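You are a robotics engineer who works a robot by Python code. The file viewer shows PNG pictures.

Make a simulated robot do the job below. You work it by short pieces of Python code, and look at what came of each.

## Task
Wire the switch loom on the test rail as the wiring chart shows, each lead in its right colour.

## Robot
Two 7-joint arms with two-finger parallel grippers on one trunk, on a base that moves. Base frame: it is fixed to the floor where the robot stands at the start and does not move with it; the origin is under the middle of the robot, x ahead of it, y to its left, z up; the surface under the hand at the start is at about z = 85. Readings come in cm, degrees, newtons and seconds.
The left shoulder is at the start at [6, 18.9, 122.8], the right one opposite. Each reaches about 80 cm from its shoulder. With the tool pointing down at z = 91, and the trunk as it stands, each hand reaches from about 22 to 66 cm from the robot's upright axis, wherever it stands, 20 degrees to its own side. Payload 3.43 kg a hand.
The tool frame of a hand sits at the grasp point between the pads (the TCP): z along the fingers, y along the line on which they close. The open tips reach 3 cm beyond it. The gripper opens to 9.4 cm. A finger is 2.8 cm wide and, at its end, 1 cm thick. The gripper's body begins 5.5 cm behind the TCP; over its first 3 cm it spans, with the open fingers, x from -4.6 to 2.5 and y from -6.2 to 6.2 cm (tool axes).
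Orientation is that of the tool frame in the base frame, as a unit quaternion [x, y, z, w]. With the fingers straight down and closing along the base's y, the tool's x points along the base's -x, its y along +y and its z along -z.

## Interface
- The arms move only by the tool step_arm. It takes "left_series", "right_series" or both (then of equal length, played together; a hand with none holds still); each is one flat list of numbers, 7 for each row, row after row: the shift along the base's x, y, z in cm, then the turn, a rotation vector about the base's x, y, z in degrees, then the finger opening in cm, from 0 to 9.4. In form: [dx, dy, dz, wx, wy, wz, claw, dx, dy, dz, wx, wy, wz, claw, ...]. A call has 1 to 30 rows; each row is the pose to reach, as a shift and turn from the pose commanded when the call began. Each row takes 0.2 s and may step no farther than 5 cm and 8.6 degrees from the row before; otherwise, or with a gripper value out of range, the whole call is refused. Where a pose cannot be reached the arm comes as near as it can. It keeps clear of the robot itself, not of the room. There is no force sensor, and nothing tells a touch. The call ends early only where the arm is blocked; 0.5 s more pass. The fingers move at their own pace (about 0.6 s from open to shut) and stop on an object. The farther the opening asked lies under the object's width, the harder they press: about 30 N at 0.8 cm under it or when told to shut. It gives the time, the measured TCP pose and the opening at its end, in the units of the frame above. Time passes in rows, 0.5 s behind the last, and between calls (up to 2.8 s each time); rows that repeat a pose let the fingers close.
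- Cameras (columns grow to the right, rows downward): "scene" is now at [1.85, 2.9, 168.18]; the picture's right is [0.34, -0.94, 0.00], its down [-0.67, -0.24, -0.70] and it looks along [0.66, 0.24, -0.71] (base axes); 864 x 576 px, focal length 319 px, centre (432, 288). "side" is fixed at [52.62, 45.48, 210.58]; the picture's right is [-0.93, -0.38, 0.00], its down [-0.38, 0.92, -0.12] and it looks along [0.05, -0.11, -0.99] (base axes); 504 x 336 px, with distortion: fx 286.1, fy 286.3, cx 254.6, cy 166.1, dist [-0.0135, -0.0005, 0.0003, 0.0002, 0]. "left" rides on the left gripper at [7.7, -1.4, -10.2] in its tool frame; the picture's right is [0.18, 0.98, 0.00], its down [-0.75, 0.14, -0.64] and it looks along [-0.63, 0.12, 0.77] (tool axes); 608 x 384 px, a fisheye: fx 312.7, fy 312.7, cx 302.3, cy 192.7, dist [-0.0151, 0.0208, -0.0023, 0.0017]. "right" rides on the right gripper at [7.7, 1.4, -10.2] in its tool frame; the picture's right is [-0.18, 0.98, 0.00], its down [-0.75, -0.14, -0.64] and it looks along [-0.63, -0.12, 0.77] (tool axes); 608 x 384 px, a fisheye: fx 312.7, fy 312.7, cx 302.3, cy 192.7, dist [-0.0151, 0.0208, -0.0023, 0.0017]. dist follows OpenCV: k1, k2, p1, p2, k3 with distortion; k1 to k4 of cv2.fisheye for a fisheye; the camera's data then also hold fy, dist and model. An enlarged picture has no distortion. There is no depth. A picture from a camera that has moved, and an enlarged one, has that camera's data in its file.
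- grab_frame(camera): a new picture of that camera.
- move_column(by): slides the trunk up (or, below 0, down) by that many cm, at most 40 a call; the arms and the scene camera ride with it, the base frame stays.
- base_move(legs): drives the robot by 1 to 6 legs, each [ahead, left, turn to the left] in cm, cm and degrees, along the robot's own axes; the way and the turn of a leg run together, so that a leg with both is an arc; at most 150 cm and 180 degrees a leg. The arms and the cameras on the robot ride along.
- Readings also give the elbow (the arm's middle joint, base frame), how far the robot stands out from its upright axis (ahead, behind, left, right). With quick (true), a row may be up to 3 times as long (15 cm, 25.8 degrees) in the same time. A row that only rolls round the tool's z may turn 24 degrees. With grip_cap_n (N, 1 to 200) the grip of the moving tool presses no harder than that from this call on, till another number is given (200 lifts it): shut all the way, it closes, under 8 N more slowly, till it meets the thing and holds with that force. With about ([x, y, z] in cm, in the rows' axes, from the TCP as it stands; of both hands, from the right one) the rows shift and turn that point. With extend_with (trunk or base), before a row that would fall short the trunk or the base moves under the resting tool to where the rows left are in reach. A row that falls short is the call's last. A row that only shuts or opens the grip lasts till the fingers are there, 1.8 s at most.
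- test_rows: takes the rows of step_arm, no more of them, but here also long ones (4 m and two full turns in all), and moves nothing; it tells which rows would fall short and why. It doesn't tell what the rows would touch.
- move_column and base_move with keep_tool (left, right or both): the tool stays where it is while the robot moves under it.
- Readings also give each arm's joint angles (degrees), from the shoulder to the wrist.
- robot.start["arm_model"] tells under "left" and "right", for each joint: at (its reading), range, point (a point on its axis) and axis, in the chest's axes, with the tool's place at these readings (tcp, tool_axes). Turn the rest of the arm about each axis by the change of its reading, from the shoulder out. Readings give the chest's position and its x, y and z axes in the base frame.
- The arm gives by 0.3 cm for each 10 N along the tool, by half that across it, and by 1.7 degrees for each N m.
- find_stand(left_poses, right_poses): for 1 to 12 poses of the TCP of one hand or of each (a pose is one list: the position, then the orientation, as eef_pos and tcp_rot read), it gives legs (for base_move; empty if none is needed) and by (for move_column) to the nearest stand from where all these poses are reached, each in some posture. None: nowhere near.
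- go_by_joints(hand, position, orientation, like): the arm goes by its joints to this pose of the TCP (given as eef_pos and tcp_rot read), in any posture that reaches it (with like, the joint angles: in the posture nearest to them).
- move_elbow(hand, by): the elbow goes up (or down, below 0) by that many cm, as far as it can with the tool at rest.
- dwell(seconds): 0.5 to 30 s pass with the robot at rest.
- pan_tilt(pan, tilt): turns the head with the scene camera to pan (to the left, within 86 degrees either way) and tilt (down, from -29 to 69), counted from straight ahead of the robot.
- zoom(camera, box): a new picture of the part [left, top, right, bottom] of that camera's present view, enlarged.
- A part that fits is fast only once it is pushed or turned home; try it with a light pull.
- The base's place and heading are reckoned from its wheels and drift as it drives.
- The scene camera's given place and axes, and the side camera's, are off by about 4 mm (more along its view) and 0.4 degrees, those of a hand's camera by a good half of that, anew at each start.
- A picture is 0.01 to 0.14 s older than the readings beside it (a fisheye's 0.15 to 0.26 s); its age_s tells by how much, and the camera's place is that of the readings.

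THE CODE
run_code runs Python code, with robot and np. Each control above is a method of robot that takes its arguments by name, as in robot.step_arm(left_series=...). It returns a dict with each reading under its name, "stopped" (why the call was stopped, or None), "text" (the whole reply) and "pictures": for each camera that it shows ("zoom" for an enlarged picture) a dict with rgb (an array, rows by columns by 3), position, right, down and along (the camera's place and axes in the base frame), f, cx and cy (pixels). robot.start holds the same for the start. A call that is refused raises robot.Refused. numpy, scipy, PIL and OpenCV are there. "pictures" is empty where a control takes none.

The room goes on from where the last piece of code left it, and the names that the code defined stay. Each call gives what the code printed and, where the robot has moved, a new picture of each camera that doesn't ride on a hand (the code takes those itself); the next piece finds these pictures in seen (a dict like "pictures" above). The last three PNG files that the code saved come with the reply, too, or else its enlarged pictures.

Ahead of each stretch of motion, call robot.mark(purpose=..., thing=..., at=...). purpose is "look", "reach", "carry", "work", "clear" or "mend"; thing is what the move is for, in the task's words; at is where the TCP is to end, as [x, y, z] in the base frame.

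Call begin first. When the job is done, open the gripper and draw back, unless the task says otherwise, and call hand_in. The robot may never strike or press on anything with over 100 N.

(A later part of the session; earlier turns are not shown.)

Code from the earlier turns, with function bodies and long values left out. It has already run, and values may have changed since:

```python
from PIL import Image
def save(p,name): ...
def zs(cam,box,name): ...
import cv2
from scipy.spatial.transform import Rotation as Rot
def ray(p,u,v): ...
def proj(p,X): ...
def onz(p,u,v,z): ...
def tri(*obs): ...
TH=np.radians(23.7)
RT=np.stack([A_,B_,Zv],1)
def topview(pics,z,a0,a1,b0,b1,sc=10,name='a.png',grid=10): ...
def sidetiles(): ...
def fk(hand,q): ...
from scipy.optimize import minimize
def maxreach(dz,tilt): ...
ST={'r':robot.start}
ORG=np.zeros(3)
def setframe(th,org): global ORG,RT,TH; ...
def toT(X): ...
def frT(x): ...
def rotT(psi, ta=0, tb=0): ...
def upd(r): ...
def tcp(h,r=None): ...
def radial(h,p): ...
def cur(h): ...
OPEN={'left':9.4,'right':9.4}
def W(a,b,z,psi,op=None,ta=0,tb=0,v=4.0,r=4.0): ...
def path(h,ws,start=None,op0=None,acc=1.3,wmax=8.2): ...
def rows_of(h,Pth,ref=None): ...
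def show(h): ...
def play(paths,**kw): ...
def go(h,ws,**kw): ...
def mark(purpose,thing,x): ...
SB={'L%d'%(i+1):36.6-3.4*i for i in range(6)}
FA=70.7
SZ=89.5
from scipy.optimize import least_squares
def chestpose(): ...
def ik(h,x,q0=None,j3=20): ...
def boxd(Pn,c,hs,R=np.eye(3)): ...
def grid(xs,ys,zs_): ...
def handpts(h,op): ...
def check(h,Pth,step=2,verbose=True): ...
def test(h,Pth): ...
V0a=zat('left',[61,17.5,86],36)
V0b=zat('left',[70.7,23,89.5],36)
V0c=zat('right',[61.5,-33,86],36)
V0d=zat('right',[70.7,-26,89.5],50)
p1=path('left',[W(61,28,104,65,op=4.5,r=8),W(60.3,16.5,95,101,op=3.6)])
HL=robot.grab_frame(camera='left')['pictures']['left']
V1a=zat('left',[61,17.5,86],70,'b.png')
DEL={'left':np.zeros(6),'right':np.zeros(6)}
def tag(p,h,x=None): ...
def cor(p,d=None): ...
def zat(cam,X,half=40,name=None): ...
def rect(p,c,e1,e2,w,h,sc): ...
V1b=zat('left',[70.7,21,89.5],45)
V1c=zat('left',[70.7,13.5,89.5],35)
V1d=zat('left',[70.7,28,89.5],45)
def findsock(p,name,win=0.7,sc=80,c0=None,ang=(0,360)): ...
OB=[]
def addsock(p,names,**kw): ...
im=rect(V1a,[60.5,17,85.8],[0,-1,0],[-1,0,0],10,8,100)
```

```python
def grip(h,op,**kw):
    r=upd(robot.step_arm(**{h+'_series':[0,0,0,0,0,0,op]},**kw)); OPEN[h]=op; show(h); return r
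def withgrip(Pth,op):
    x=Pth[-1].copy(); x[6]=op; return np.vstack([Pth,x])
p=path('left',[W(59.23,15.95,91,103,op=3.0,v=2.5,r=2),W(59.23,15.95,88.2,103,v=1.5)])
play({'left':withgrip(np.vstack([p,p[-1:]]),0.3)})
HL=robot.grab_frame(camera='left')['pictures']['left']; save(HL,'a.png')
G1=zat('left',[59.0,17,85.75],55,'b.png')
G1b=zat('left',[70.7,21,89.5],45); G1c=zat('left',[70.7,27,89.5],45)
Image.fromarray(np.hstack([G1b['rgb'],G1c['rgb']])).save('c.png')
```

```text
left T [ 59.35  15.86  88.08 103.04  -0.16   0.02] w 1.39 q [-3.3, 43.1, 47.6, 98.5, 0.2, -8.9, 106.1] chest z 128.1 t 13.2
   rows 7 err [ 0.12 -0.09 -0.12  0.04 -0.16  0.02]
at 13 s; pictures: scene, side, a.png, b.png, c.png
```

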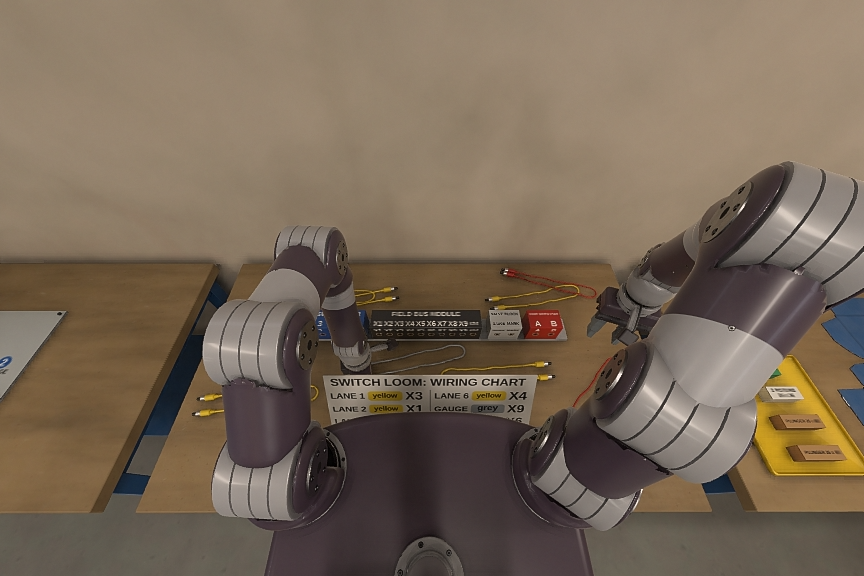

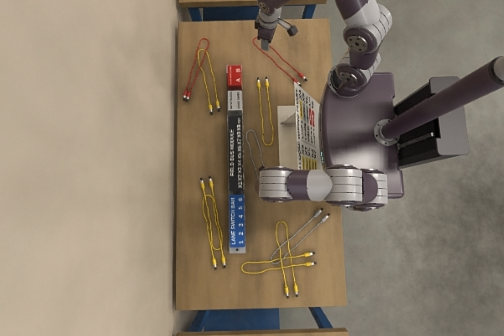

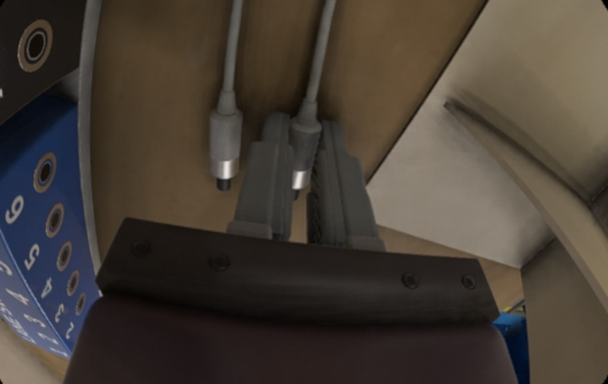

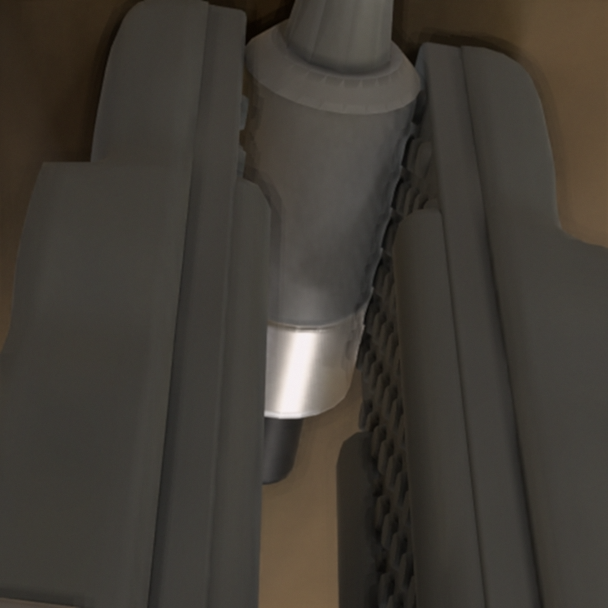

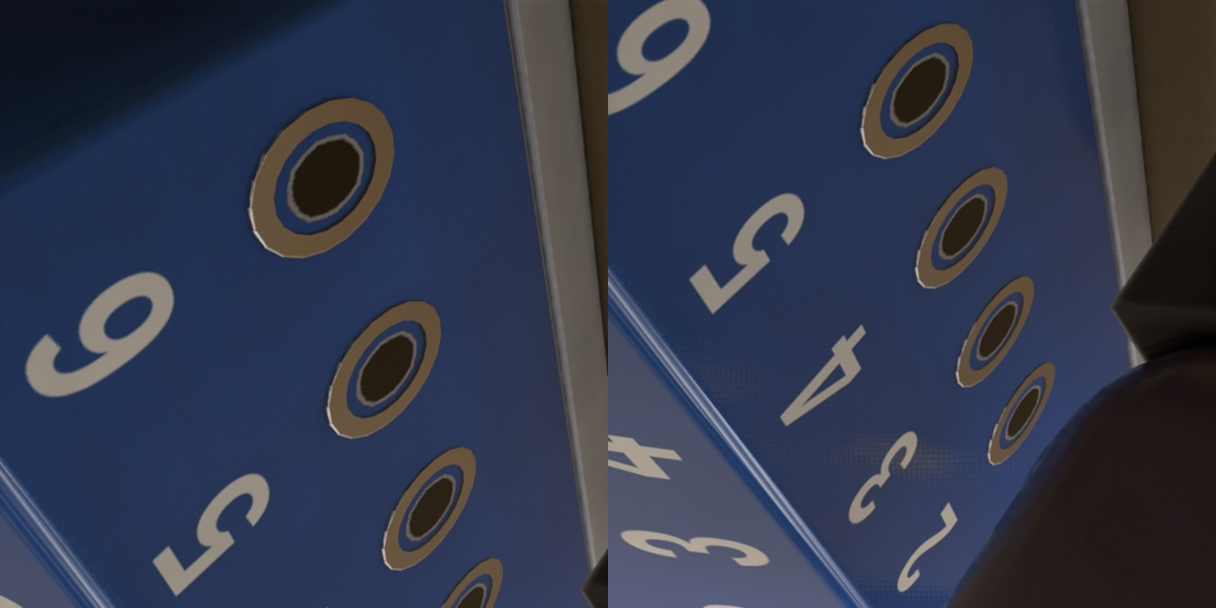

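```python
addsock(G1b,['L6','L5','L4']); addsock(G1c,['L3','L2']); G1d=zat('left',[70.7,13.5,89.5],45); addsock(G1d,['X1'])
BLK=lambda n:'L' if n[0]=='L' else 'X' if n[0]=='X' else 'V' if n in('GAUGE','MARK') else 'D'
SB0=dict(SB); RAIL={0:None}; STAND=[0]; FR={0:(TH,ORG.copy())}
for p,_,_ in OB: p['stand']=0
def ba(verbose=True,apply=True):
    global SZ
    stands=sorted({p['stand'] for p,_,_ in OB}); names=list(SB0)
    views={}
    for p,_,_ in OB: views.setdefault((p['hand'],)+tuple(np.round(p['tool'][0],2)),len(views))
    nS=len(stands); i1=13+3*nS; i2=i1+5
    def sb(x,n):
        k=BLK(n); return SB0[n]+{'X':0,'L':x[i1],'V':x[i1+1],'D':x[i1+2]}[k]+(x[i1+3] if n=='B' else 0)+(x[i1+4] if n=='MARK' else 0)
    def res(x):
        out=[]
        for p,n,uv in OB:
            h=p['hand']; d=x[0:6] if h=='left' else x[6:12]; v=views[(h,)+tuple(np.round(p['tool'][0],2))]
            k=stands.index(p['stand']); da,db,dt=x[13+3*k:16+3*k]; th0,o0=FR[p['stand']]
            Rz=Rot.from_euler('z',th0+np.radians(dt)).as_matrix(); Rz0=Rot.from_euler('z',th0).as_matrix()
            X=o0+Rz0@[FA+da,db,0]+Rz@[0,sb(x,n),x[12]]
            q=cor(p,d+x[i2+6*v:i2+6*v+6]); dist=np.linalg.norm(X-q['position'])
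            out+=list((proj(q,X)-uv)/p['f']*dist/0.015)
        out+=list(x[:12]/np.tile([.15,.15,.15,.2,.2,.2],2))+list(x[i1:i2]/.1)+list(x[i2:]/np.tile([.03,.03,.03,.08,.08,.08],len(views)))
        return np.array(out)
    x0=np.zeros(i2+6*len(views)); x0[12]=SZ; x0[:6]=DEL['left']; x0[6:12]=DEL['right']
    s=least_squares(res,x0,loss='soft_l1',f_scale=2); x=s.x; sd=np.sqrt(np.diag(np.linalg.pinv(s.jac.T@s.jac)))
    if verbose:
        print('left',x[:6],'+-',sd[:6]); print('right',x[6:12],'+-',sd[6:12]); print('z %.3f +-%.3f'%(x[12],sd[12]),'rail',x[i1-3:i1],'+-',sd[i1-3:i1],'blk',x[i1:i2],'rms %.2f'%np.sqrt(np.mean(s.fun[:2*len(OB)]**2)),'viewmax',np.abs(x[i2:].reshape(-1,6)).max(0))
    if apply:
        DEL['left']=x[:6].copy(); DEL['right']=x[6:12].copy(); SZ=x[12]
        for n in names: SB[n]=sb(x,n)
        for k,st in enumerate(stands):
            da,db,dt=x[13+3*k:16+3*k]; th0,o0=FR[st]; th=th0+np.radians(dt)
            o=o0+Rot.from_euler('z',th0).as_matrix()@[FA+da,db,0]-Rot.from_euler('z',th).as_matrix()@[FA,0,0]; FR[st]=(th,o)
        setframe(*FR[STAND[0]])
ba()
def tag(p,h,x=None):
    p['hand']=h; p['tool']=tcp(h); p['stand']=STAND[0]; return p
from scipy.ndimage import map_coordinates
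def plugedges(p,c,d):
    q=cor(p); C=toT(q['position']); v=C-c; e1=v-(v@d)*d; D=np.linalg.norm(e1); e1/=D; e2=np.cross(d,e1); s_cam=v@d; segs=[]
    def line(r,s0,s1,n):
        a=np.arccos(r/D)
        for sg in(1,-1): segs.append(c+np.outer(np.linspace(s0,s1,n),d)+r*(np.cos(a)*e1+sg*np.sin(a)*e2))
    def arc(r,s,n,lim=75):
        t=np.radians(np.linspace(-lim,lim,n)); segs.append(c+s*d+r*(np.outer(np.cos(t),e1)+np.outer(np.sin(t),e2)))
    line(.75,-3.1,-.1,20); line(.38,.45,1.0,6); arc(.75,-1.0,16); arc(.73,0,16); arc(.75,-3.15,10)
    t=np.radians(np.linspace(-70,70,10)); sg=1 if s_cam<1.2 else -1
    segs.append(c+1.18*d+.33*(sg*np.outer(np.cos(t),e1)+np.outer(np.sin(t),e2)))
    return [proj(q,frT(s)) for s in segs]
def edgefun(p):
    im=p['rgb'].astype(np.float32); im=np.sqrt(im); G={}
    def score(segs,sig):
        if sig not in G:
            b=cv2.GaussianBlur(im,(0,0),sig); G[sig]=(cv2.Sobel(b,cv2.CV_32F,1,0)*sig/8,cv2.Sobel(b,cv2.CV_32F,0,1)*sig/8)
        gx,gy=G[sig]; U=np.vstack(segs).astype(np.float32)-.5; T=np.vstack([np.gradient(s,axis=0) for s in segs]); T/=np.linalg.norm(T,axis=1)[:,None]+1e-9
        sx=cv2.remap(gx,U[:,0][None],U[:,1][None],cv2.INTER_LINEAR)[0]; sy=cv2.remap(gy,U[:,0][None],U[:,1][None],cv2.INTER_LINEAR)[0]
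        g=np.linalg.norm(sx*T[:,1:2]-sy*T[:,0:1],axis=1); return np.tanh(g/1.2).mean()
    return score
def dirv(psi,pitch=0): return np.array([np.cos(np.radians(psi))*np.cos(np.radians(pitch)),np.sin(np.radians(psi))*np.cos(np.radians(pitch)),np.sin(np.radians(pitch))])
PZ=85.75
def draw(p,segs_list,pts=()):
    im=p['rgb'].copy()
    for segs,col in segs_list:
        for s in segs: cv2.polylines(im,[np.round((s-.5)*16).astype(np.int32)],False,col,1,cv2.LINE_AA,4)
    return im
def fitplug(p,a,b,psi,z=None,rng=0.9,dps=(-8,0,8)):
    z=PZ if z is None else z; sc=edgefun(p); f=lambda x,sig:-sc(plugedges(p,np.array([x[0],x[1],z]),dirv(x[2]*20)),sig)
    c=sorted([(f([a+i,b+j,(psi+k)/20],5),i,j,k) for i in np.arange(-rng,rng+.01,.15) for j in np.arange(-rng,rng+.01,.15) for k in dps])[:4]
    best=None
    for _,i,j,k in c:
        x=np.array([a+i,b+j,(psi+k)/20])
        for sig in(4,1.5):
            s=minimize(f,x,args=(sig,),method='Nelder-Mead',options=dict(initial_simplex=np.vstack([x,x+np.eye(3)*.02*sig]),xatol=.003,fatol=1e-4)); x=s.x
        if best is None or s.fun<best[0]: best=(s.fun,x)
    x=best[1]*[1,1,20]; print('plug front',x,'score %.2f'%-best[0])
    return x,draw(p,[(plugedges(p,np.array([x[0],x[1],z]),dirv(x[2])),(0,255,255))])
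def inhand(p,zt,x0=-1.9):
    # place of the held plug's collar front in tool axes, for a given depth zt
    P0,R=p['tool']; P0=toT(P0); R=RT.T@R; sc=edgefun(p)
    ed=lambda x:plugedges(p,P0+R@[x[0],x[1],zt],R@[-np.cos(x[2]/3),np.sin(x[2]/3),0])
    f=lambda x,sig:-sc(ed(x),sig)
    c=sorted([(f([x0+i,j,0],4),i,j) for i in np.arange(-.6,.61,.06) for j in np.arange(-.24,.25,.06)])[:3]; best=None
    for _,i,j in c:
        x=np.array([x0+i,j,0])
        for sig in(4,1.5):
            s=minimize(f,x,args=(sig,),method='Nelder-Mead',options=dict(initial_simplex=np.vstack([x,x+np.eye(3)*.01*sig]),xatol=.002,fatol=1e-4)); x=s.x
        if best is None or s.fun<best[0]: best=(s.fun,x)
    x=best[1]; print('in hand x %.2f y %.2f z %.2f yaw %.1f score %.2f'%(x[0],x[1],zt,np.degrees(x[2]/3),-best[0]))
    return np.array([x[0],x[1],zt]),draw(p,[(ed(x),(0,255,255))])
x,im1=fitplug(V1a,58.8,17.5,103); x0_,im0=fitplug(V0a,58.8,17.5,103)
hold,im2=inhand(G1,cur('left')[2]-PZ); print(cur('left'))
Image.fromarray(np.hstack([im0,im1,im2])).save('a.png')
```

```text
L6 db -0.47 z 89.38 score 0.97
L5 db -0.47 z 89.37 score 0.85
L4 db -0.48 z 89.36 score 0.76
L3 db -0.44 z 89.34 score 0.71
L2 db -0.43 z 89.33 score 0.68
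X1 db -0.43 z 89.39 score 1.11
left [ 0.13  0.09  0.   -0.05 -0.06  0.01] +- [0.07 0.09 0.14 0.13 0.11 0.13]
right [ 0.08  0.17 -0.   -0.11  0.07 -0.2 ] +- [0.13 0.14 0.14 0.17 0.18 0.15]
z 89.361 +-0.150 rail [-0.05 -0.54  0.05] +- [0.09 0.06 0.14] blk [-0.03 -0.01 -0.07 -0.   -0.01] rms 0.31 viewmax [0.02 0.01 0.   0.02 0.06 0.03]
plug front [ 58.79  18.18 103.74] score 0.71
plug front [ 58.74  18.29 104.12] score 0.61
in hand x -1.81 y 0.01 z 2.33 yaw 1.2 score 0.35
[ 59.41  16.41  88.08 102.98  -0.16   0.02]
at 13 s; pictures: a.png
```

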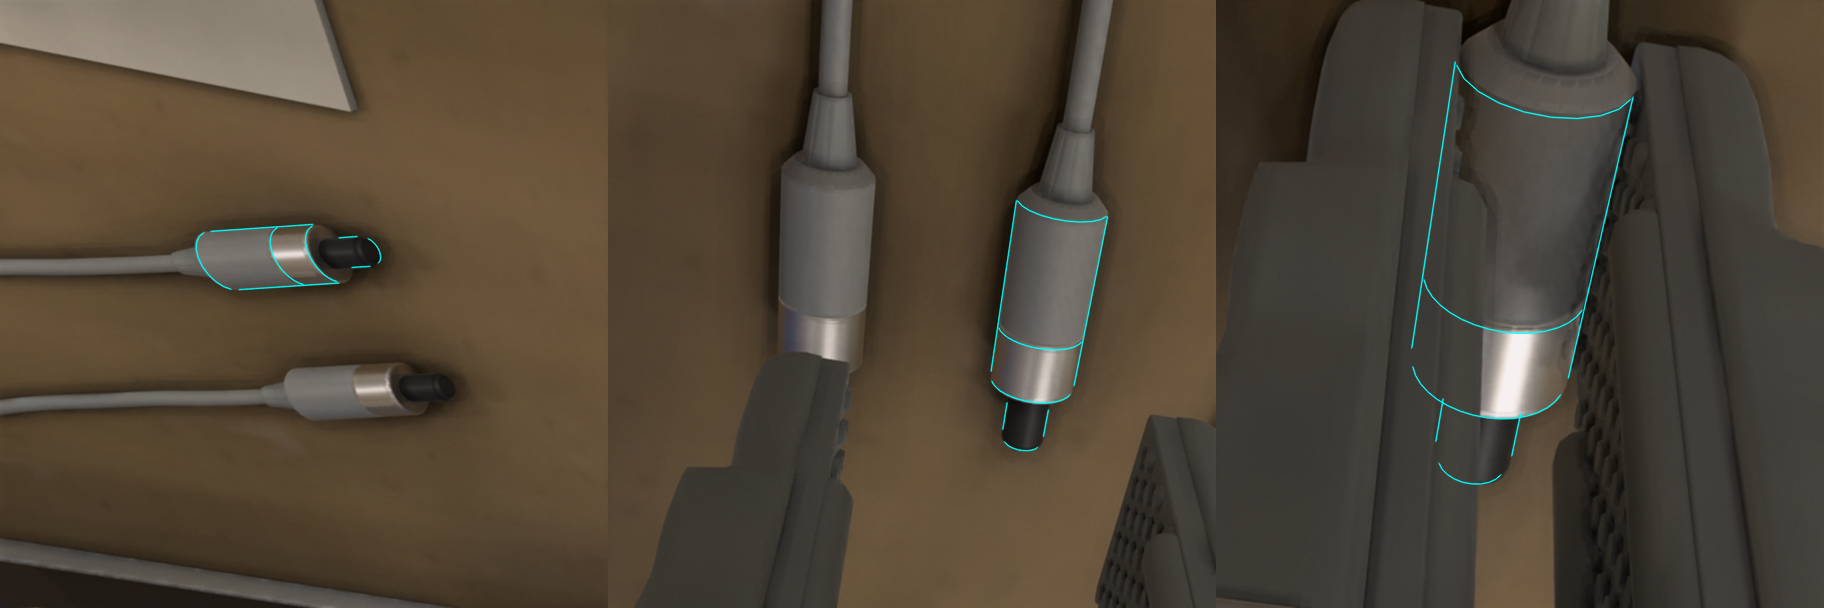

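```python
import inspect
for h in DEL: DEL[h][2]=-0.14
SZ=89.5
_ba_src='''
def ba(verbose=True,apply=True):
    global SZ
    stands=sorted({p['stand'] for p,_,_ in OB}); names=list(SB0)
    views={}
    for p,_,_ in OB: views.setdefault((p['hand'],)+tuple(np.round(p['tool'][0],2)),len(views))
    nS=len(stands); i1=13+3*nS; i2=i1+5
    def sb(x,n):
        k=BLK(n); return SB0[n]+{'X':0,'L':x[i1],'V':x[i1+1],'D':x[i1+2]}[k]+(x[i1+3] if n=='B' else 0)+(x[i1+4] if n=='MARK' else 0)
    def rz(t): c,s=np.cos(t),np.sin(t); return np.array([[c,-s,0],[s,c,0],[0,0,1.]])
    vid=[views[(p['hand'],)+tuple(np.round(p['tool'][0],2))] for p,_,_ in OB]
    def res(x):
        out=[]; cache={}
        for (p,n,uv),v in zip(OB,vid):
            h=p['hand']; d=x[0:6] if h=='left' else x[6:12]
            k=stands.index(p['stand']); da,db,dt=x[13+3*k:16+3*k]; th0,o0=FR[p['stand']]
            X=o0+rz(th0)@[FA+da,db,0]+rz(th0+np.radians(dt))@[0,sb(x,n),x[12]]
            if id(p) not in cache: cache[id(p)]=cor(p,d+x[i2+6*v:i2+6*v+6])
            q=cache[id(p)]; dist=np.linalg.norm(X-q['position'])
            out+=list((proj(q,X)-uv)/p['f']*dist/0.012)
        out+=list(x[:12]/np.tile([.15,.15,.15,.2,.2,.2],2))+list(x[i1:i2]/.1)+list(x[i2:]/np.tile([.025,.025,.025,.07,.07,.07],len(views)))+[(x[12]-89.5)/.01]
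        return np.array(out)
    x0=np.zeros(i2+6*len(views)); x0[12]=SZ; x0[:6]=DEL['left']; x0[6:12]=DEL['right']
    s=least_squares(res,x0,loss='soft_l1',f_scale=2,max_nfev=12); x=s.x; sd=np.sqrt(np.diag(np.linalg.pinv(s.jac.T@s.jac)))
    if verbose:
        print('left',x[:6],'+-',sd[:6]); print('right',x[6:12],'+-',sd[6:12]); print('rail',x[i1-3:i1],'+-',sd[i1-3:i1],'blk',x[i1:i2],'rms %.2f'%np.sqrt(np.mean(s.fun[:2*len(OB)]**2)),'viewmax',np.abs(x[i2:].reshape(-1,6)).max(0))
    if apply:
        DEL['left']=x[:6].copy(); DEL['right']=x[6:12].copy(); SZ=x[12]
        for n in names: SB[n]=sb(x,n)
        for k,st in enumerate(stands):
            da,db,dt=x[13+3*k:16+3*k]; th0,o0=FR[st]; th=th0+np.radians(dt)
            FR[st]=(th,o0+rz(th0)@[FA+da,db,0]-rz(th)@[FA,0,0])
        setframe(*FR[STAND[0]])
'''
exec(_ba_src); ba(); PZ=85.77
ZG=cur('left')[2]; zt=ZG-PZ; b=SB['GAUGE']; zi=SZ+zt
p=path('left',[W(60.5,15.5,96,98,op=0.3,v=2.5,r=3),W(64,0,98,35,v=3.5,r=6),W(65.8,b,96.5,0,v=3.5,r=3),W(66.7,b,zi,0,v=1.5)])
d,e=check('left',p); test('left',p); print(cur('right'))
```

```text
left [ 0.13  0.1  -0.12 -0.04 -0.07  0.02] +- [0.06 0.08 0.05 0.11 0.1  0.12]
right [ 0.07  0.18 -0.02 -0.14  0.05 -0.21] +- [0.13 0.14 0.14 0.17 0.18 0.15]
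rail [-0.01 -0.   -0.02] +- [0.08 0.05 0.13] blk [-0.04 -0.02 -0.06  0.    0.  ] rms 0.38 viewmax [0.02 0.01 0.   0.03 0.06 0.02]
check left rows 20 ikerr 0.00 j6max 39 j7 49..106 j2min 42 [(('finger', 'blocks'), (2.6, 19)), (('finger', 'chartfoot'), (2.7, 0)), (('body', 'gus1'), (3.5, 0)), (('cam', 'chart'), (4.0, 12))]
every row is in reach
[ 60.09 -38.26 113.16 -20.06   0.09   0.21]
at 13 s; pictures: scene, side
```

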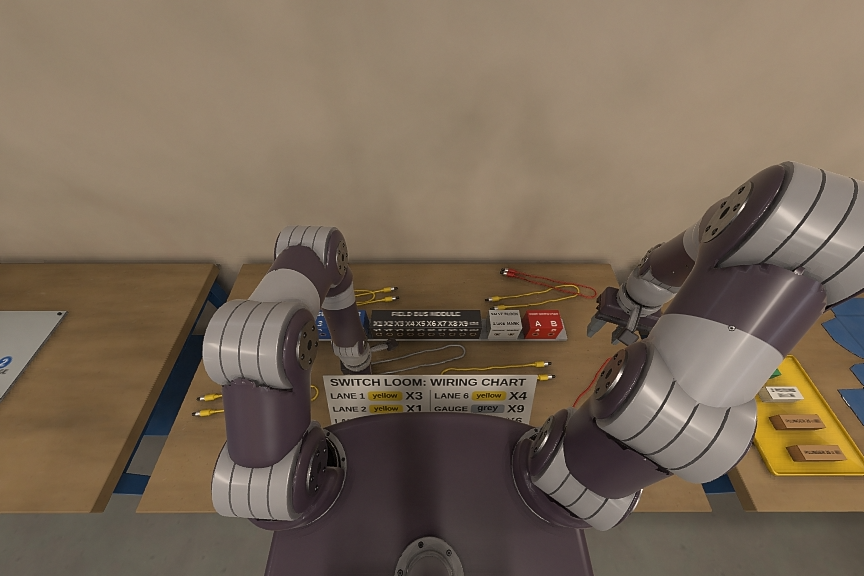

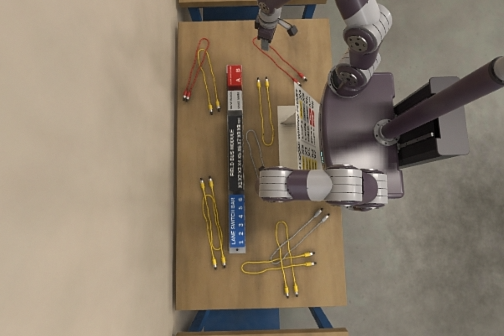

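```python
mark('carry','grey lead to GAUGE',[68.9,b,zi])
play({'left':p})
HL=robot.grab_frame(camera='left')['pictures']['left']; save(HL,'a.png')
c=cur('left')
G2=zat('left',[c[0]+1.2,c[1],SZ],55); hold,im2=inhand(G2,zt)
G2b=zat('left',[FA,-26,SZ],50); G2c=zat('left',[FA,-12,SZ],50); G2d=zat('right',[FA-1.5,b,SZ],30)
Image.fromarray(np.hstack([im2,G2d['rgb']])).save('b.png'); Image.fromarray(np.hstack([G2b['rgb'],G2c['rgb']])).save('c.png')
```

```text
left T [ 66.8  -20.4   91.84  -0.05  -0.25  -0.06] w 1.39 q [-49.2, 79.2, -2.1, 67.3, 0.3, 35.5, 48.6] chest z 129.36 t 17.8
   rows 20 err [ 0.1   0.01  0.03 -0.05 -0.25 -0.06]
in hand x -1.76 y -0.02 z 2.31 yaw -1.1 score 0.26
at 18 s; pictures: scene, side, a.png, b.png, c.png
```

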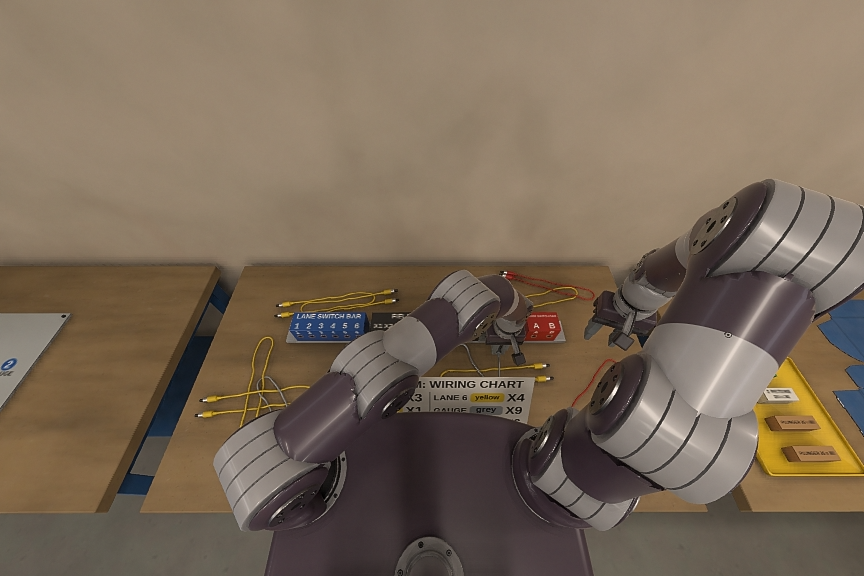

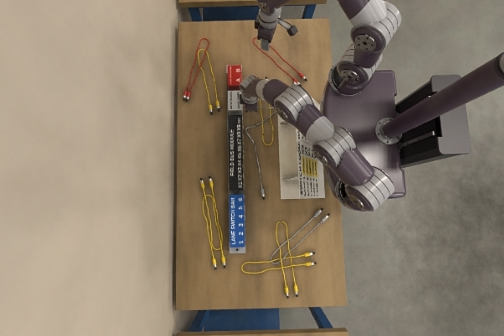

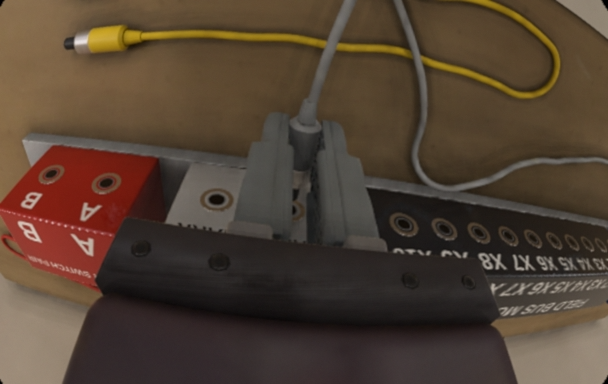

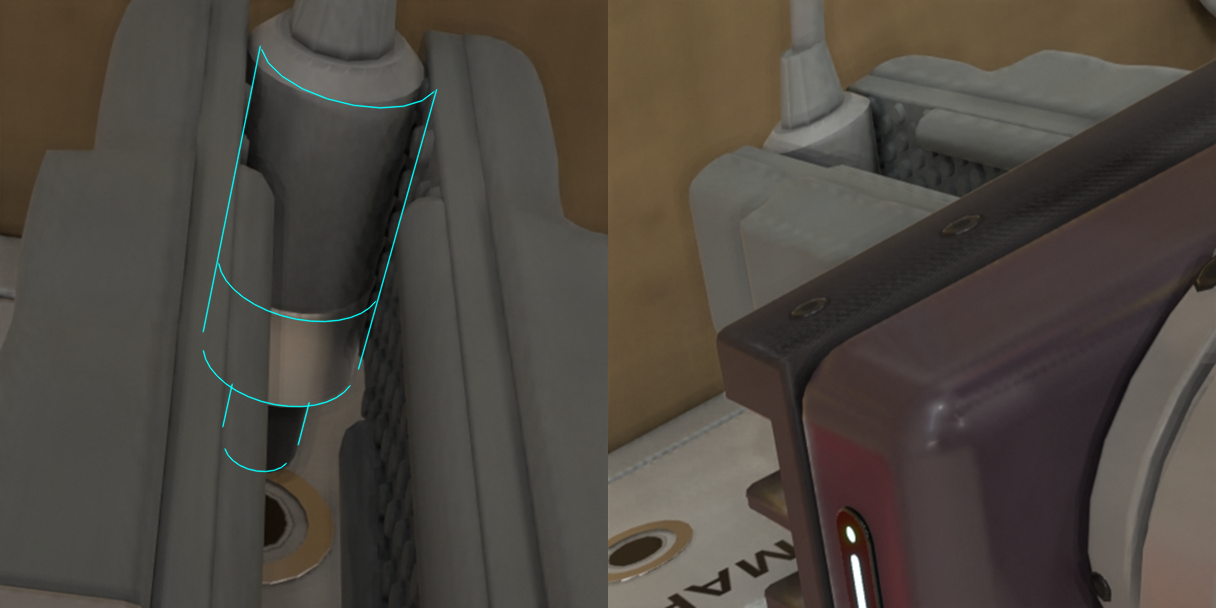

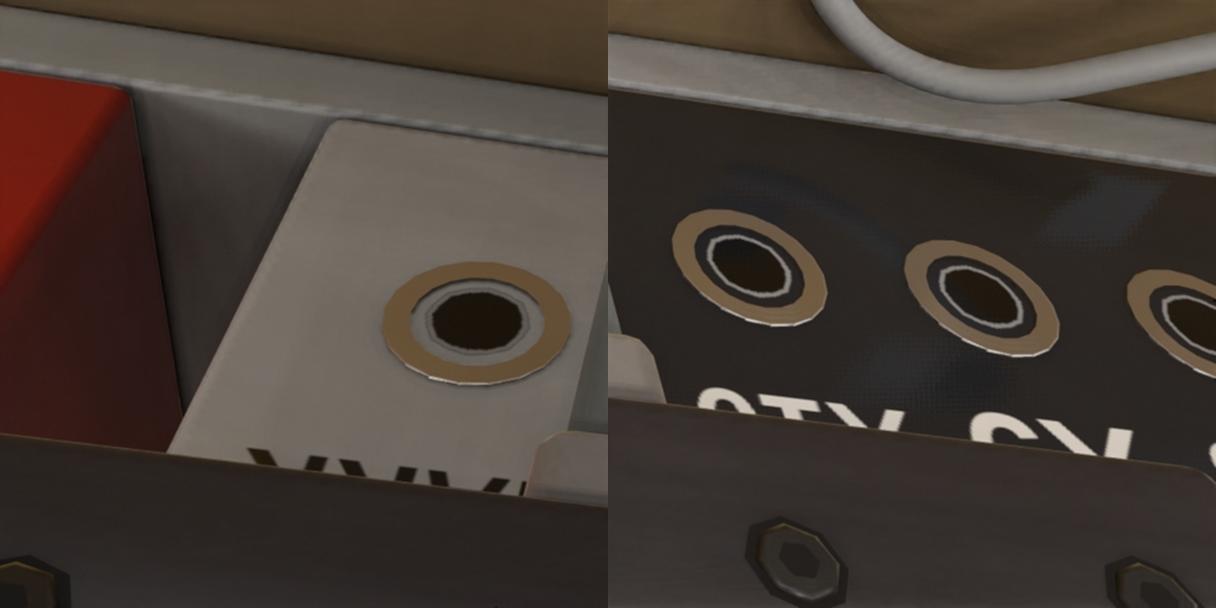

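```python
addsock(G2b,['MARK']); addsock(G2c,['X10','X9'])
for nn in (['A','B'],['X6','X5','X4']):
    z=zat('left',[FA,np.mean([SB[n] for n in nn]),SZ],50); addsock(z,nn)
ba()
def inhand(p,zt,x0=-1.85,full=False):
    P0,R=p['tool']; P0=toT(P0); R=RT.T@R; sc=edgefun(p); sg=1 if p['hand']=='left' else -1; q=cor(p)
    Cc=R.T@(toT(q['position'])-P0)
    def ed(x,z=zt,pitch=0):
        segs=[]; c=np.array([x[0],x[1],z]); d=np.array([-np.cos(pitch),0,-np.sin(pitch)]); e2=np.array([0,sg,0.]); e1=np.cross(d,e2); e1*=-np.sign(e1[2])
        def arc(r,s,t0,t1,n,up=1):
            t=np.radians(np.linspace(t0,t1,n)); segs.append(c+s*d+r*(up*np.outer(np.cos(t),e1)+np.outer(np.sin(t),e2)))
        arc(.75,-1.03,-8,55,10); arc(.73,0,-3,68,14); arc(.33,1.18,10,70,8); arc(.75,-3.22,-55,55,10)
        a=np.radians(83); segs.append(c+np.outer(np.linspace(.5,1.0,8),d)+.38*(np.cos(a)*e1+np.sin(a)*e2))
        segs.append(c+np.outer(np.linspace(-.5,-.1,5),d)+.75*(np.cos(np.radians(80))*e1+np.sin(np.radians(80))*e2))
        return [proj(q,frT(P0+s@R.T)) for s in segs]
    f=lambda x,sig:-sc(ed(x),sig)
    c=sorted([(f([x0+i,j],3),i,j) for i in np.arange(-.6,.61,.04) for j in np.arange(-.2,.21,.04)])[:3]; best=None
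    for _,i,j in c:
        x=np.array([x0+i,j])
        for sig in(3,1.5):
            s=minimize(f,x,args=(sig,),method='Nelder-Mead',options=dict(initial_simplex=np.vstack([x,x+np.eye(2)*.01*sig]),xatol=.002,fatol=1e-4)); x=s.x
        if best is None or s.fun<best[0]: best=(s.fun,x)
    x=best[1]; print('in hand x %.3f y %.3f z %.2f score %.2f'%(x[0],x[1],zt,-best[0]))
    return np.array([x[0],x[1],zt]),draw(p,[(ed(x),(0,255,255))])
def circ(p,c,r,t0=0,t1=360):
    t=np.radians(np.linspace(t0,t1,40)); return proj(cor(p),frT(np.array(c)+r*np.stack([0*t,np.cos(t),np.sin(t)],1)))
def sockover(im,p,n):
    q=dict(p); q['rgb']=im; return draw(q,[([circ(p,[FA,SB[n],SZ],.44),circ(p,[FA-.04,SB[n],SZ],.95)],(255,0,255))])
def tipT(h,hold,s=1.2):
    P0,R=tcp(h); return toT(P0+R@(hold+[-s,0,0]))
h1,im1=inhand(G1,zt); hold,im2=inhand(G2,zt)
print('tip - socket',tipT('left',hold)-[FA,SB['GAUGE'],SZ],cur('left'))
Image.fromarray(np.hstack([im1,sockover(im2,G2,'GAUGE')])).save('a.png')
```

```text
MARK db -0.00 z 89.49 score 1.12
X10 db -0.03 z 89.46 score 1.22
X9 db -0.04 z 89.46 score 1.16
A db 0.02 z 89.51 score 1.09
B db -0.03 z 89.52 score 1.04
X6 db -0.08 z 89.44 score 0.97
X5 db -0.11 z 89.43 score 0.83
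X4 db -0.13 z 89.43 score 0.69
left [ 0.14  0.06 -0.16 -0.15 -0.09  0.01] +- [0.04 0.03 0.04 0.06 0.09 0.07]
right [ 0.06  0.19 -0.02 -0.14  0.04 -0.21] +- [0.11 0.12 0.11 0.16 0.16 0.13]
rail [0.03 0.   0.  ] +- [0.03 0.04 0.08] blk [-0.03 -0.03 -0.06 -0.06 -0.  ] rms 0.34 viewmax [0.02 0.02 0.01 0.07 0.05 0.03]
in hand x -1.911 y 0.021 z 2.31 score 0.54
in hand x -1.811 y -0.072 z 2.31 score 0.47
tip - socket [-0.92 -0.06  0.02] [ 66.78 -20.4   91.84  -0.05  -0.25  -0.06]
at 18 s; pictures: a.png
```

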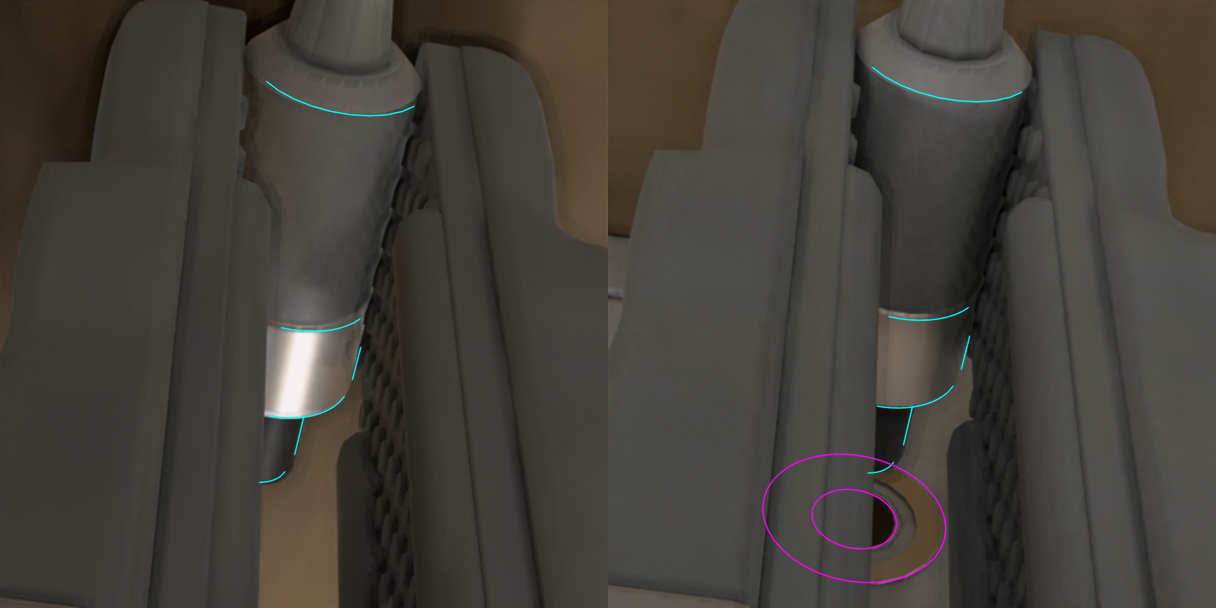

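```python
for p_ in (V0a,V1a,G1,G1b,G2,G2b):
    P0,R=p_['tool']; print(np.round(R.T@(p_['position']-P0),3).tolist(),np.round(R.T@p_['along'],4).tolist(),np.round(R.T@p_['right'],4).tolist())
for h in('left','right'):
    p_=robot.start['pictures'][h]; P0,R=tcp(h,robot.start); print(h,np.round(R.T@(p_['position']-P0),3).tolist(),np.round(R.T@p_['along'],4).tolist(),np.round(R.T@p_['right'],4).tolist())
g=robot.grab_frame(camera='left'); print(g.keys(),g['text']); print(ST['r']['text'])
```

```text
[7.569, -1.548, -10.159] [-0.6318, 0.119, 0.7661] [0.1849, 0.9828, -0.0002]
[7.739, -1.535, -10.095] [-0.6331, 0.1203, 0.7647] [0.1837, 0.983, -0.0025]
[7.669, -1.514, -10.181] [-0.6328, 0.1197, 0.7649] [0.1852, 0.9827, -0.0005]
[7.669, -1.514, -10.181] [-0.6328, 0.1197, 0.7649] [0.1852, 0.9827, -0.0005]
[7.682, -1.51, -10.085] [-0.6319, 0.1161, 0.7662] [0.1816, 0.9834, 0.0008]
[7.682, -1.51, -10.085] [-0.6319, 0.1161, 0.7662] [0.1816, 0.9834, 0.0008]
left [7.43, -1.341, -10.287] [-0.6309, 0.1188, 0.7668] [0.1833, 0.9831, -0.0016]
right [7.711, 1.48, -10.255] [-0.6313, -0.1208, 0.766] [-0.186, 0.9825, 0.0016]
dict_keys(['stopped', 'text', 'taken', 'pictures']) taken
time_s: 17.8
left_eef_pos: [69.81, 8.75, 91.84]
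left_tcp_rot: [-0.212, 0.977, -0.001, -0.002]
left_gripper_width: 1.39
left_joint angles: [-49.2, 79.2, -2.1, 67.3, 0.3, 35.5, 48.6]
left_elbow: [52.55, 16.9, 132.66]
right_eef_pos: [71.13, -10.33, 113.15]
right_tcp_rot: [-0.039, 0.999, 0.002, 0.0]
right_gripper_width: 4.02
right_joint angles: [35.0, 6.9, 33.6, 107.9, 0.5, 31.6, -15.3]
right_elbow: [53.73, -7.34, 154.6]
left joints allow a turn about the tool's z of: [220.0, -120.0]
trunk travel left (down, up): [-85.0, 14.0]
robot x, y, heading: [26.7, 9.79, 24.6]
stands out: [44.5, 24.6, 27.9, 42.8]
chest position: [26.43, 10.02, 129.36]
chest axes: [[0.909, 0.4168, -0.0013], [-0.4168, 0.909, 0.0017], [0.0019, -0.001, 1.0]]
head pan, tilt: [-0.1, 54.9]
at 18 s; pictures: none, as the robot has not moved
```

```python
def mount(h):
    sg=-1 if h=='left' else 1; az=np.radians(10.56); el=np.radians(39.98)
    along=np.array([-np.sin(el)*np.cos(az),-sg*np.sin(el)*np.sin(az),np.cos(el)]); right=np.array([-sg*np.sin(az),np.cos(az),0]); down=np.cross(along,right)
    return np.array([7.7,sg*1.435,-10.2]),np.stack([right,down,along],1)
def camtool(p,h):
    m,M=mount(h); C=np.stack([p['right'],p['down'],p['along']],1); U,_,Vt=np.linalg.svd(C@M.T); R=U@Vt
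    return np.array(p['position'])-R@m,R
def tag(p,h,x=None):
    p['hand']=h; p['tool']=camtool(p,h); p['stand']=STAND[0]; return p
for p_ in [o[0] for o in OB]+[V0a,V1a,G1,G2,V0c]: tag(p_,p_['hand'])
tcp_read=tcp
def tcp(h,r=None): return camtool(robot.grab_frame(camera=h)['pictures'][h],h)
def localize(obs):
    # shift of the camera (table axes) that best explains the sockets seen from this one pose
    def res(x):
        out=[]
        for p,n,uv in obs:
            q=cor(p); X=frT(np.array([FA,SB[n],SZ])-x); out+=list((proj(q,X)-uv)/p['f']*np.linalg.norm(X-q['position'])/.012)
        return np.r_[out,x/.12]
    s=least_squares(res,np.zeros(3),loss='soft_l1',f_scale=1.5); return s.x,np.sqrt(np.mean(s.fun[:-3]**2))
ba()
grp={}
for o in OB: grp.setdefault(tuple(np.round(o[0]['tool'][0],1)),[]).append(o)
for k,v in grp.items(): print(np.array(k),len(v),np.round(localize(v)[0],3).tolist(),localize(v)[1])
zt=toT(G1['tool'][0])[2]-PZ
h1,_=inhand(G1,zt); hold,_=inhand(G2,zt)
e=tipT('left',hold)-[FA,SB['GAUGE'],SZ]; print(e,cur('left'))
def rel(h,steps,op=None,**kw):
    op=OPEN[h] if op is None else op; rows=[]
    for s_ in steps: rows+=[*map(float,RT@np.array(s_[:3],float)),0,0,0,float(op if len(s_)<4 else s_[3])]
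    r=upd(robot.step_arm(**{h+'_series':rows},**kw)); OPEN[h]=rows[-1]; show(h); return r
mark('work','grey plug into GAUGE',[68.9,b,zi])
c0=cur('left')
rel('left',[[.3,-e[1],-e[2]],[.7,-e[1],-e[2]],[1.1,-e[1],-e[2]],[1.4,-e[1],-e[2]]])
print('moved',cur('left')-c0)
c=cur('left'); G3=zat('left',[c[0]+1.2,c[1],SZ],55); h3,im=inhand(G3,zt)
print(tipT('left',h3)-[FA,SB['GAUGE'],SZ])
Image.fromarray(sockover(im,G3,'GAUGE')).save('a.png')
```

```text
left [ 0.15  0.04 -0.16 -0.18 -0.11  0.01] +- [0.04 0.03 0.04 0.06 0.09 0.07]
right [ 0.05  0.19 -0.01 -0.14  0.03 -0.2 ] +- [0.11 0.12 0.11 0.16 0.16 0.13]
rail [ 0.01 -0.01 -0.01] +- [0.03 0.04 0.08] blk [-0.03 -0.04 -0.07 -0.06  0.  ] rms 0.32 viewmax [0.02 0.02 0.01 0.04 0.07 0.03]
[ 27.2  65.5 113.4] 3 [0.011, -0.003, 0.013] 0.031101134544858536
[48.3 40.1 95.1] 4 [0.035, -0.028, -0.014] 0.402715414682752
[ 71.1 -10.2 113.2] 3 [-0.002, 0.021, 0.004] 0.15713806763869034
[47.8 39.2 88.1] 6 [-0.019, 0.013, 0.002] 1.0870658037650816
[69.9  8.7 91.7] 8 [-0.005, 0.025, 0.019] 0.590519168608067
in hand x -1.861 y 0.062 z 2.31 score 0.55
in hand x -1.869 y 0.044 z 2.31 score 0.47
[-0.85 -0.03 -0.09] [ 66.79 -20.49  91.73  -0.14  -0.24  -0.11]
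left T [ 68.02 -20.48  91.8   -0.18  -0.52  -0.07] w 1.4 q [-47.9, 81.3, -3.2, 63.9, 0.8, 38.2, 47.0] chest z 129.24 t 18.9
moved [ 1.23  0.01  0.07 -0.04 -0.28  0.04]
in hand x -1.867 y 0.042 z 2.31 score 0.52
[ 0.37 -0.02 -0.03]
at 19 s; pictures: scene, side, a.png
```

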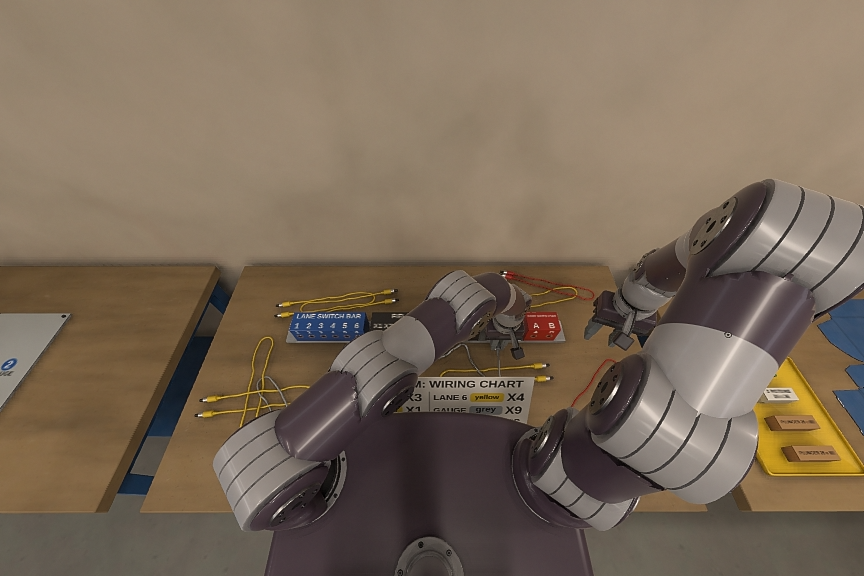

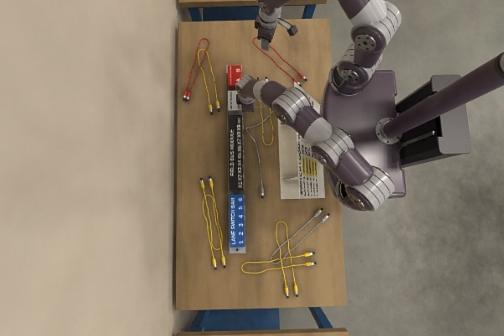

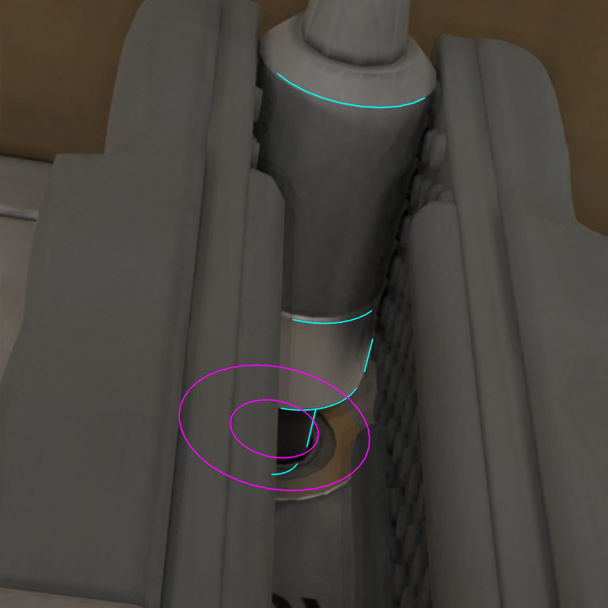

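```python
def sockobs(h,names,minscore=.45,verbose=False,win=.5):
    obs=[]
    for nn in names:
        z=zat(h,[FA,np.mean([SB[n] for n in nn]),SZ],45 if len(nn)>1 else 32)
        for n in nn:
            uv,X,s_=findsock(z,n,win=win)
            if verbose: print(n,'db %.2f dz %.2f score %.2f'%(X[1]-SB[n],X[2]-SZ,s_))
            if s_>minscore: obs.append((z,n,uv))
    return obs
c=cur('left'); print(c); G3=zat('left',[c[0]+1.2,c[1],SZ],55); h3,im=inhand(G3,zt)
ob=sockobs('left',[['MARK'],['A','B'],['X9','X8'],['X6','X5']],verbose=True); sh,rm=localize(ob); print(sh,rm)
print(tipT('left',h3)+sh-[FA,SB['GAUGE'],SZ])
Image.fromarray(np.hstack([sockover(im,G3,'GAUGE'),G3['rgb']])).save('a.png')
```

```text
[ 68.02 -20.48  91.8   -0.18  -0.52  -0.07]
in hand x -1.868 y 0.042 z 2.31 score 0.53
MARK db -0.04 dz 0.10 score 1.07
A db -0.02 dz 0.09 score 1.05
B db -0.01 dz 0.09 score 0.97
X9 db -0.10 dz 0.11 score 1.13
X8 db -0.12 dz 0.11 score 1.07
X6 db -0.15 dz 0.12 score 0.92
X5 db -0.18 dz 0.12 score 0.75
[-0.05  0.05 -0.05] 0.7107645833707399
[ 0.32  0.03 -0.08]
at 19 s; pictures: a.png
```

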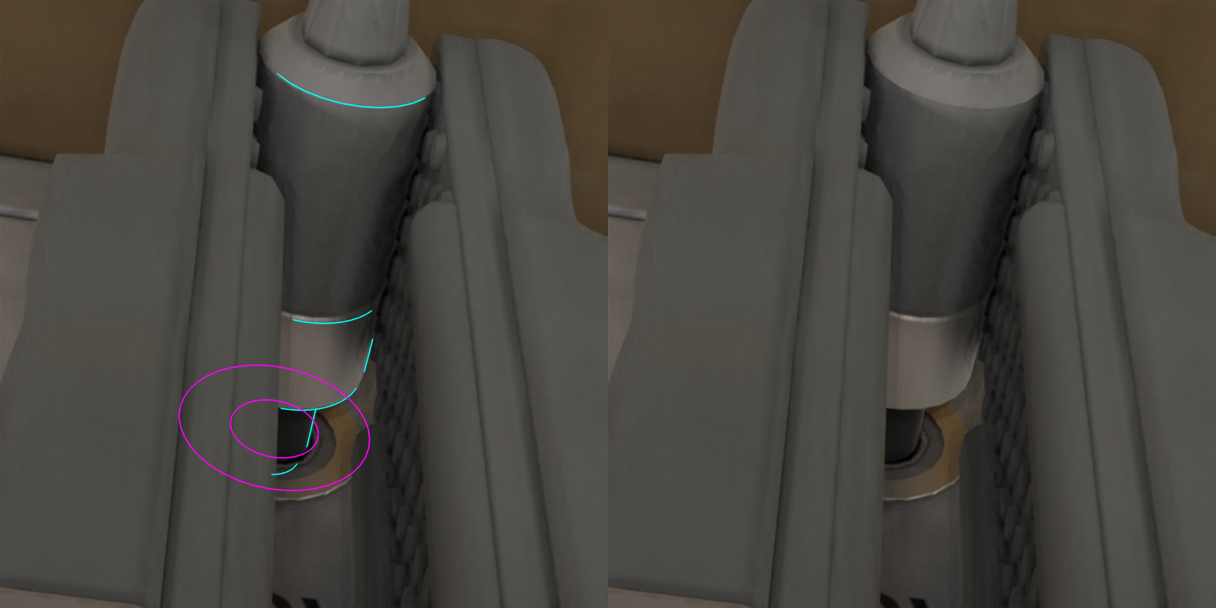

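```python
def state(h,n,zt,names,x0=-1.85):
    c=cur(h); G=zat(h,[c[0]+1.2,c[1],c[2]-zt],55); hd,im=inhand(G,zt,x0)
    ob=sockobs(h,names); sh,rm=localize(ob); e=tipT(h,hd)+sh-[FA,SB[n],SZ]
    print('n',len(ob),'shift',sh,'rms %.1f'%rm,'tip-socket',e,'tilt',c[3:])
    q=dict(G); q['rgb']=im; cc=np.array([FA,SB[n],SZ])-sh
    im=draw(q,[([circ(G,cc,.44),circ(G,cc-[.04,0,0],.95)],(255,0,255))])
    return e,hd,im,ob,G
NM=[['MARK'],['A','B'],['X9','X8'],['X6','X5']]
rel('left',[[.25,0,.02],[.5,0,.04]])
e,hd,im,ob,G4=state('left','GAUGE',zt,NM)
Image.fromarray(np.hstack([im,G4['rgb']])).save('a.png')
```

```text
left T [ 68.38 -20.51  91.73  -0.24  -0.88  -0.05] w 1.4 q [-47.6, 82.1, -3.6, 62.5, 1.1, 39.4, 46.4] chest z 129.24 t 19.6
in hand x -1.866 y 0.034 z 2.31 score 0.53
n 7 shift [-0.12  0.1   0.03] rms 1.6 tip-socket [ 0.59  0.03 -0.09] tilt [-0.24 -0.88 -0.05]
at 20 s; pictures: scene, side, a.png
```

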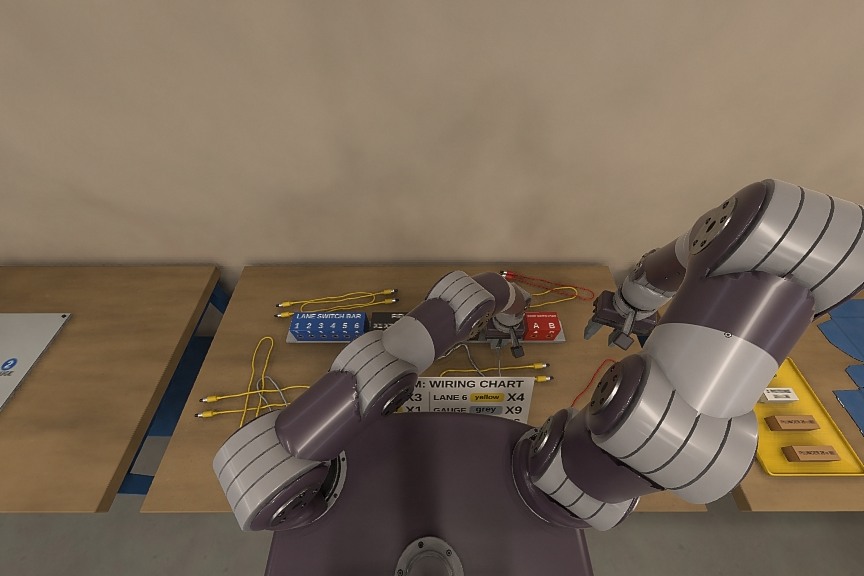

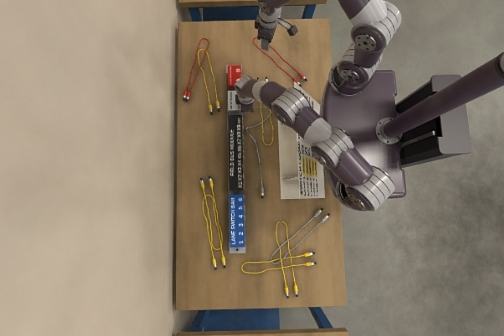

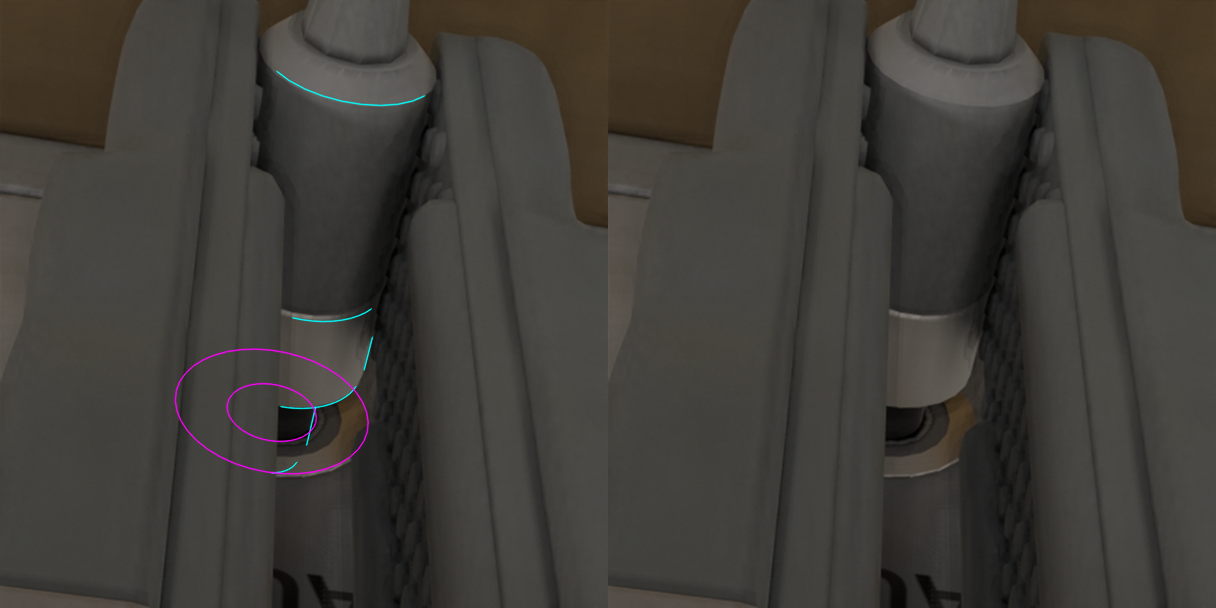

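```python
def localize(obs):
    if len(obs)==0: return np.zeros(3),0
    C=toT(cor(obs[0][0])['position']); P0=toT(obs[0][0]['tool'][0]); tip=P0+RT.T@obs[0][0]['tool'][1]@[-3,0,2.3]
    def res(x):
        out=[]; M=Rot.from_rotvec(np.radians(x[3:])).as_matrix()
        for p,n,uv in obs:
            q=cor(p); X=frT(M.T@(np.array([FA,SB[n],SZ])-x[:3]-P0)+P0); out+=list((proj(q,X)-uv)/p['f']*np.linalg.norm(X-q['position'])/.008)
        return np.r_[out,x[:3]/.08,x[3:]/.1]
    s=least_squares(res,np.zeros(6),loss='soft_l1',f_scale=2); x=s.x
    return x[:3]+np.cross(np.radians(x[3:]),tip-P0),np.sqrt(np.mean(s.fun[:-6]**2))
print(localize(ob))
rel('left',[[.25,0,.02],[.5,0,.03]])
e,hd,im,ob,G5=state('left','GAUGE',zt,NM)
Image.fromarray(np.hstack([im,G5['rgb']])).save('a.png')
```

```text
(array([-0.1 ,  0.08,  0.03]), np.float64(0.25796884604597287))
left T [ 68.54 -20.5   91.74  -0.2   -1.17   0.15] w 1.4 q [-47.3, 82.8, -3.9, 61.4, 1.3, 40.4, 45.9] chest z 129.37 t 20.2
in hand x -1.870 y 0.031 z 2.31 score 0.53
n 7 shift [-0.    0.07  0.04] rms 0.3 tip-socket [ 0.87  0.01 -0.09] tilt [-0.19 -1.17  0.15]
at 20 s; pictures: scene, side, a.png
```

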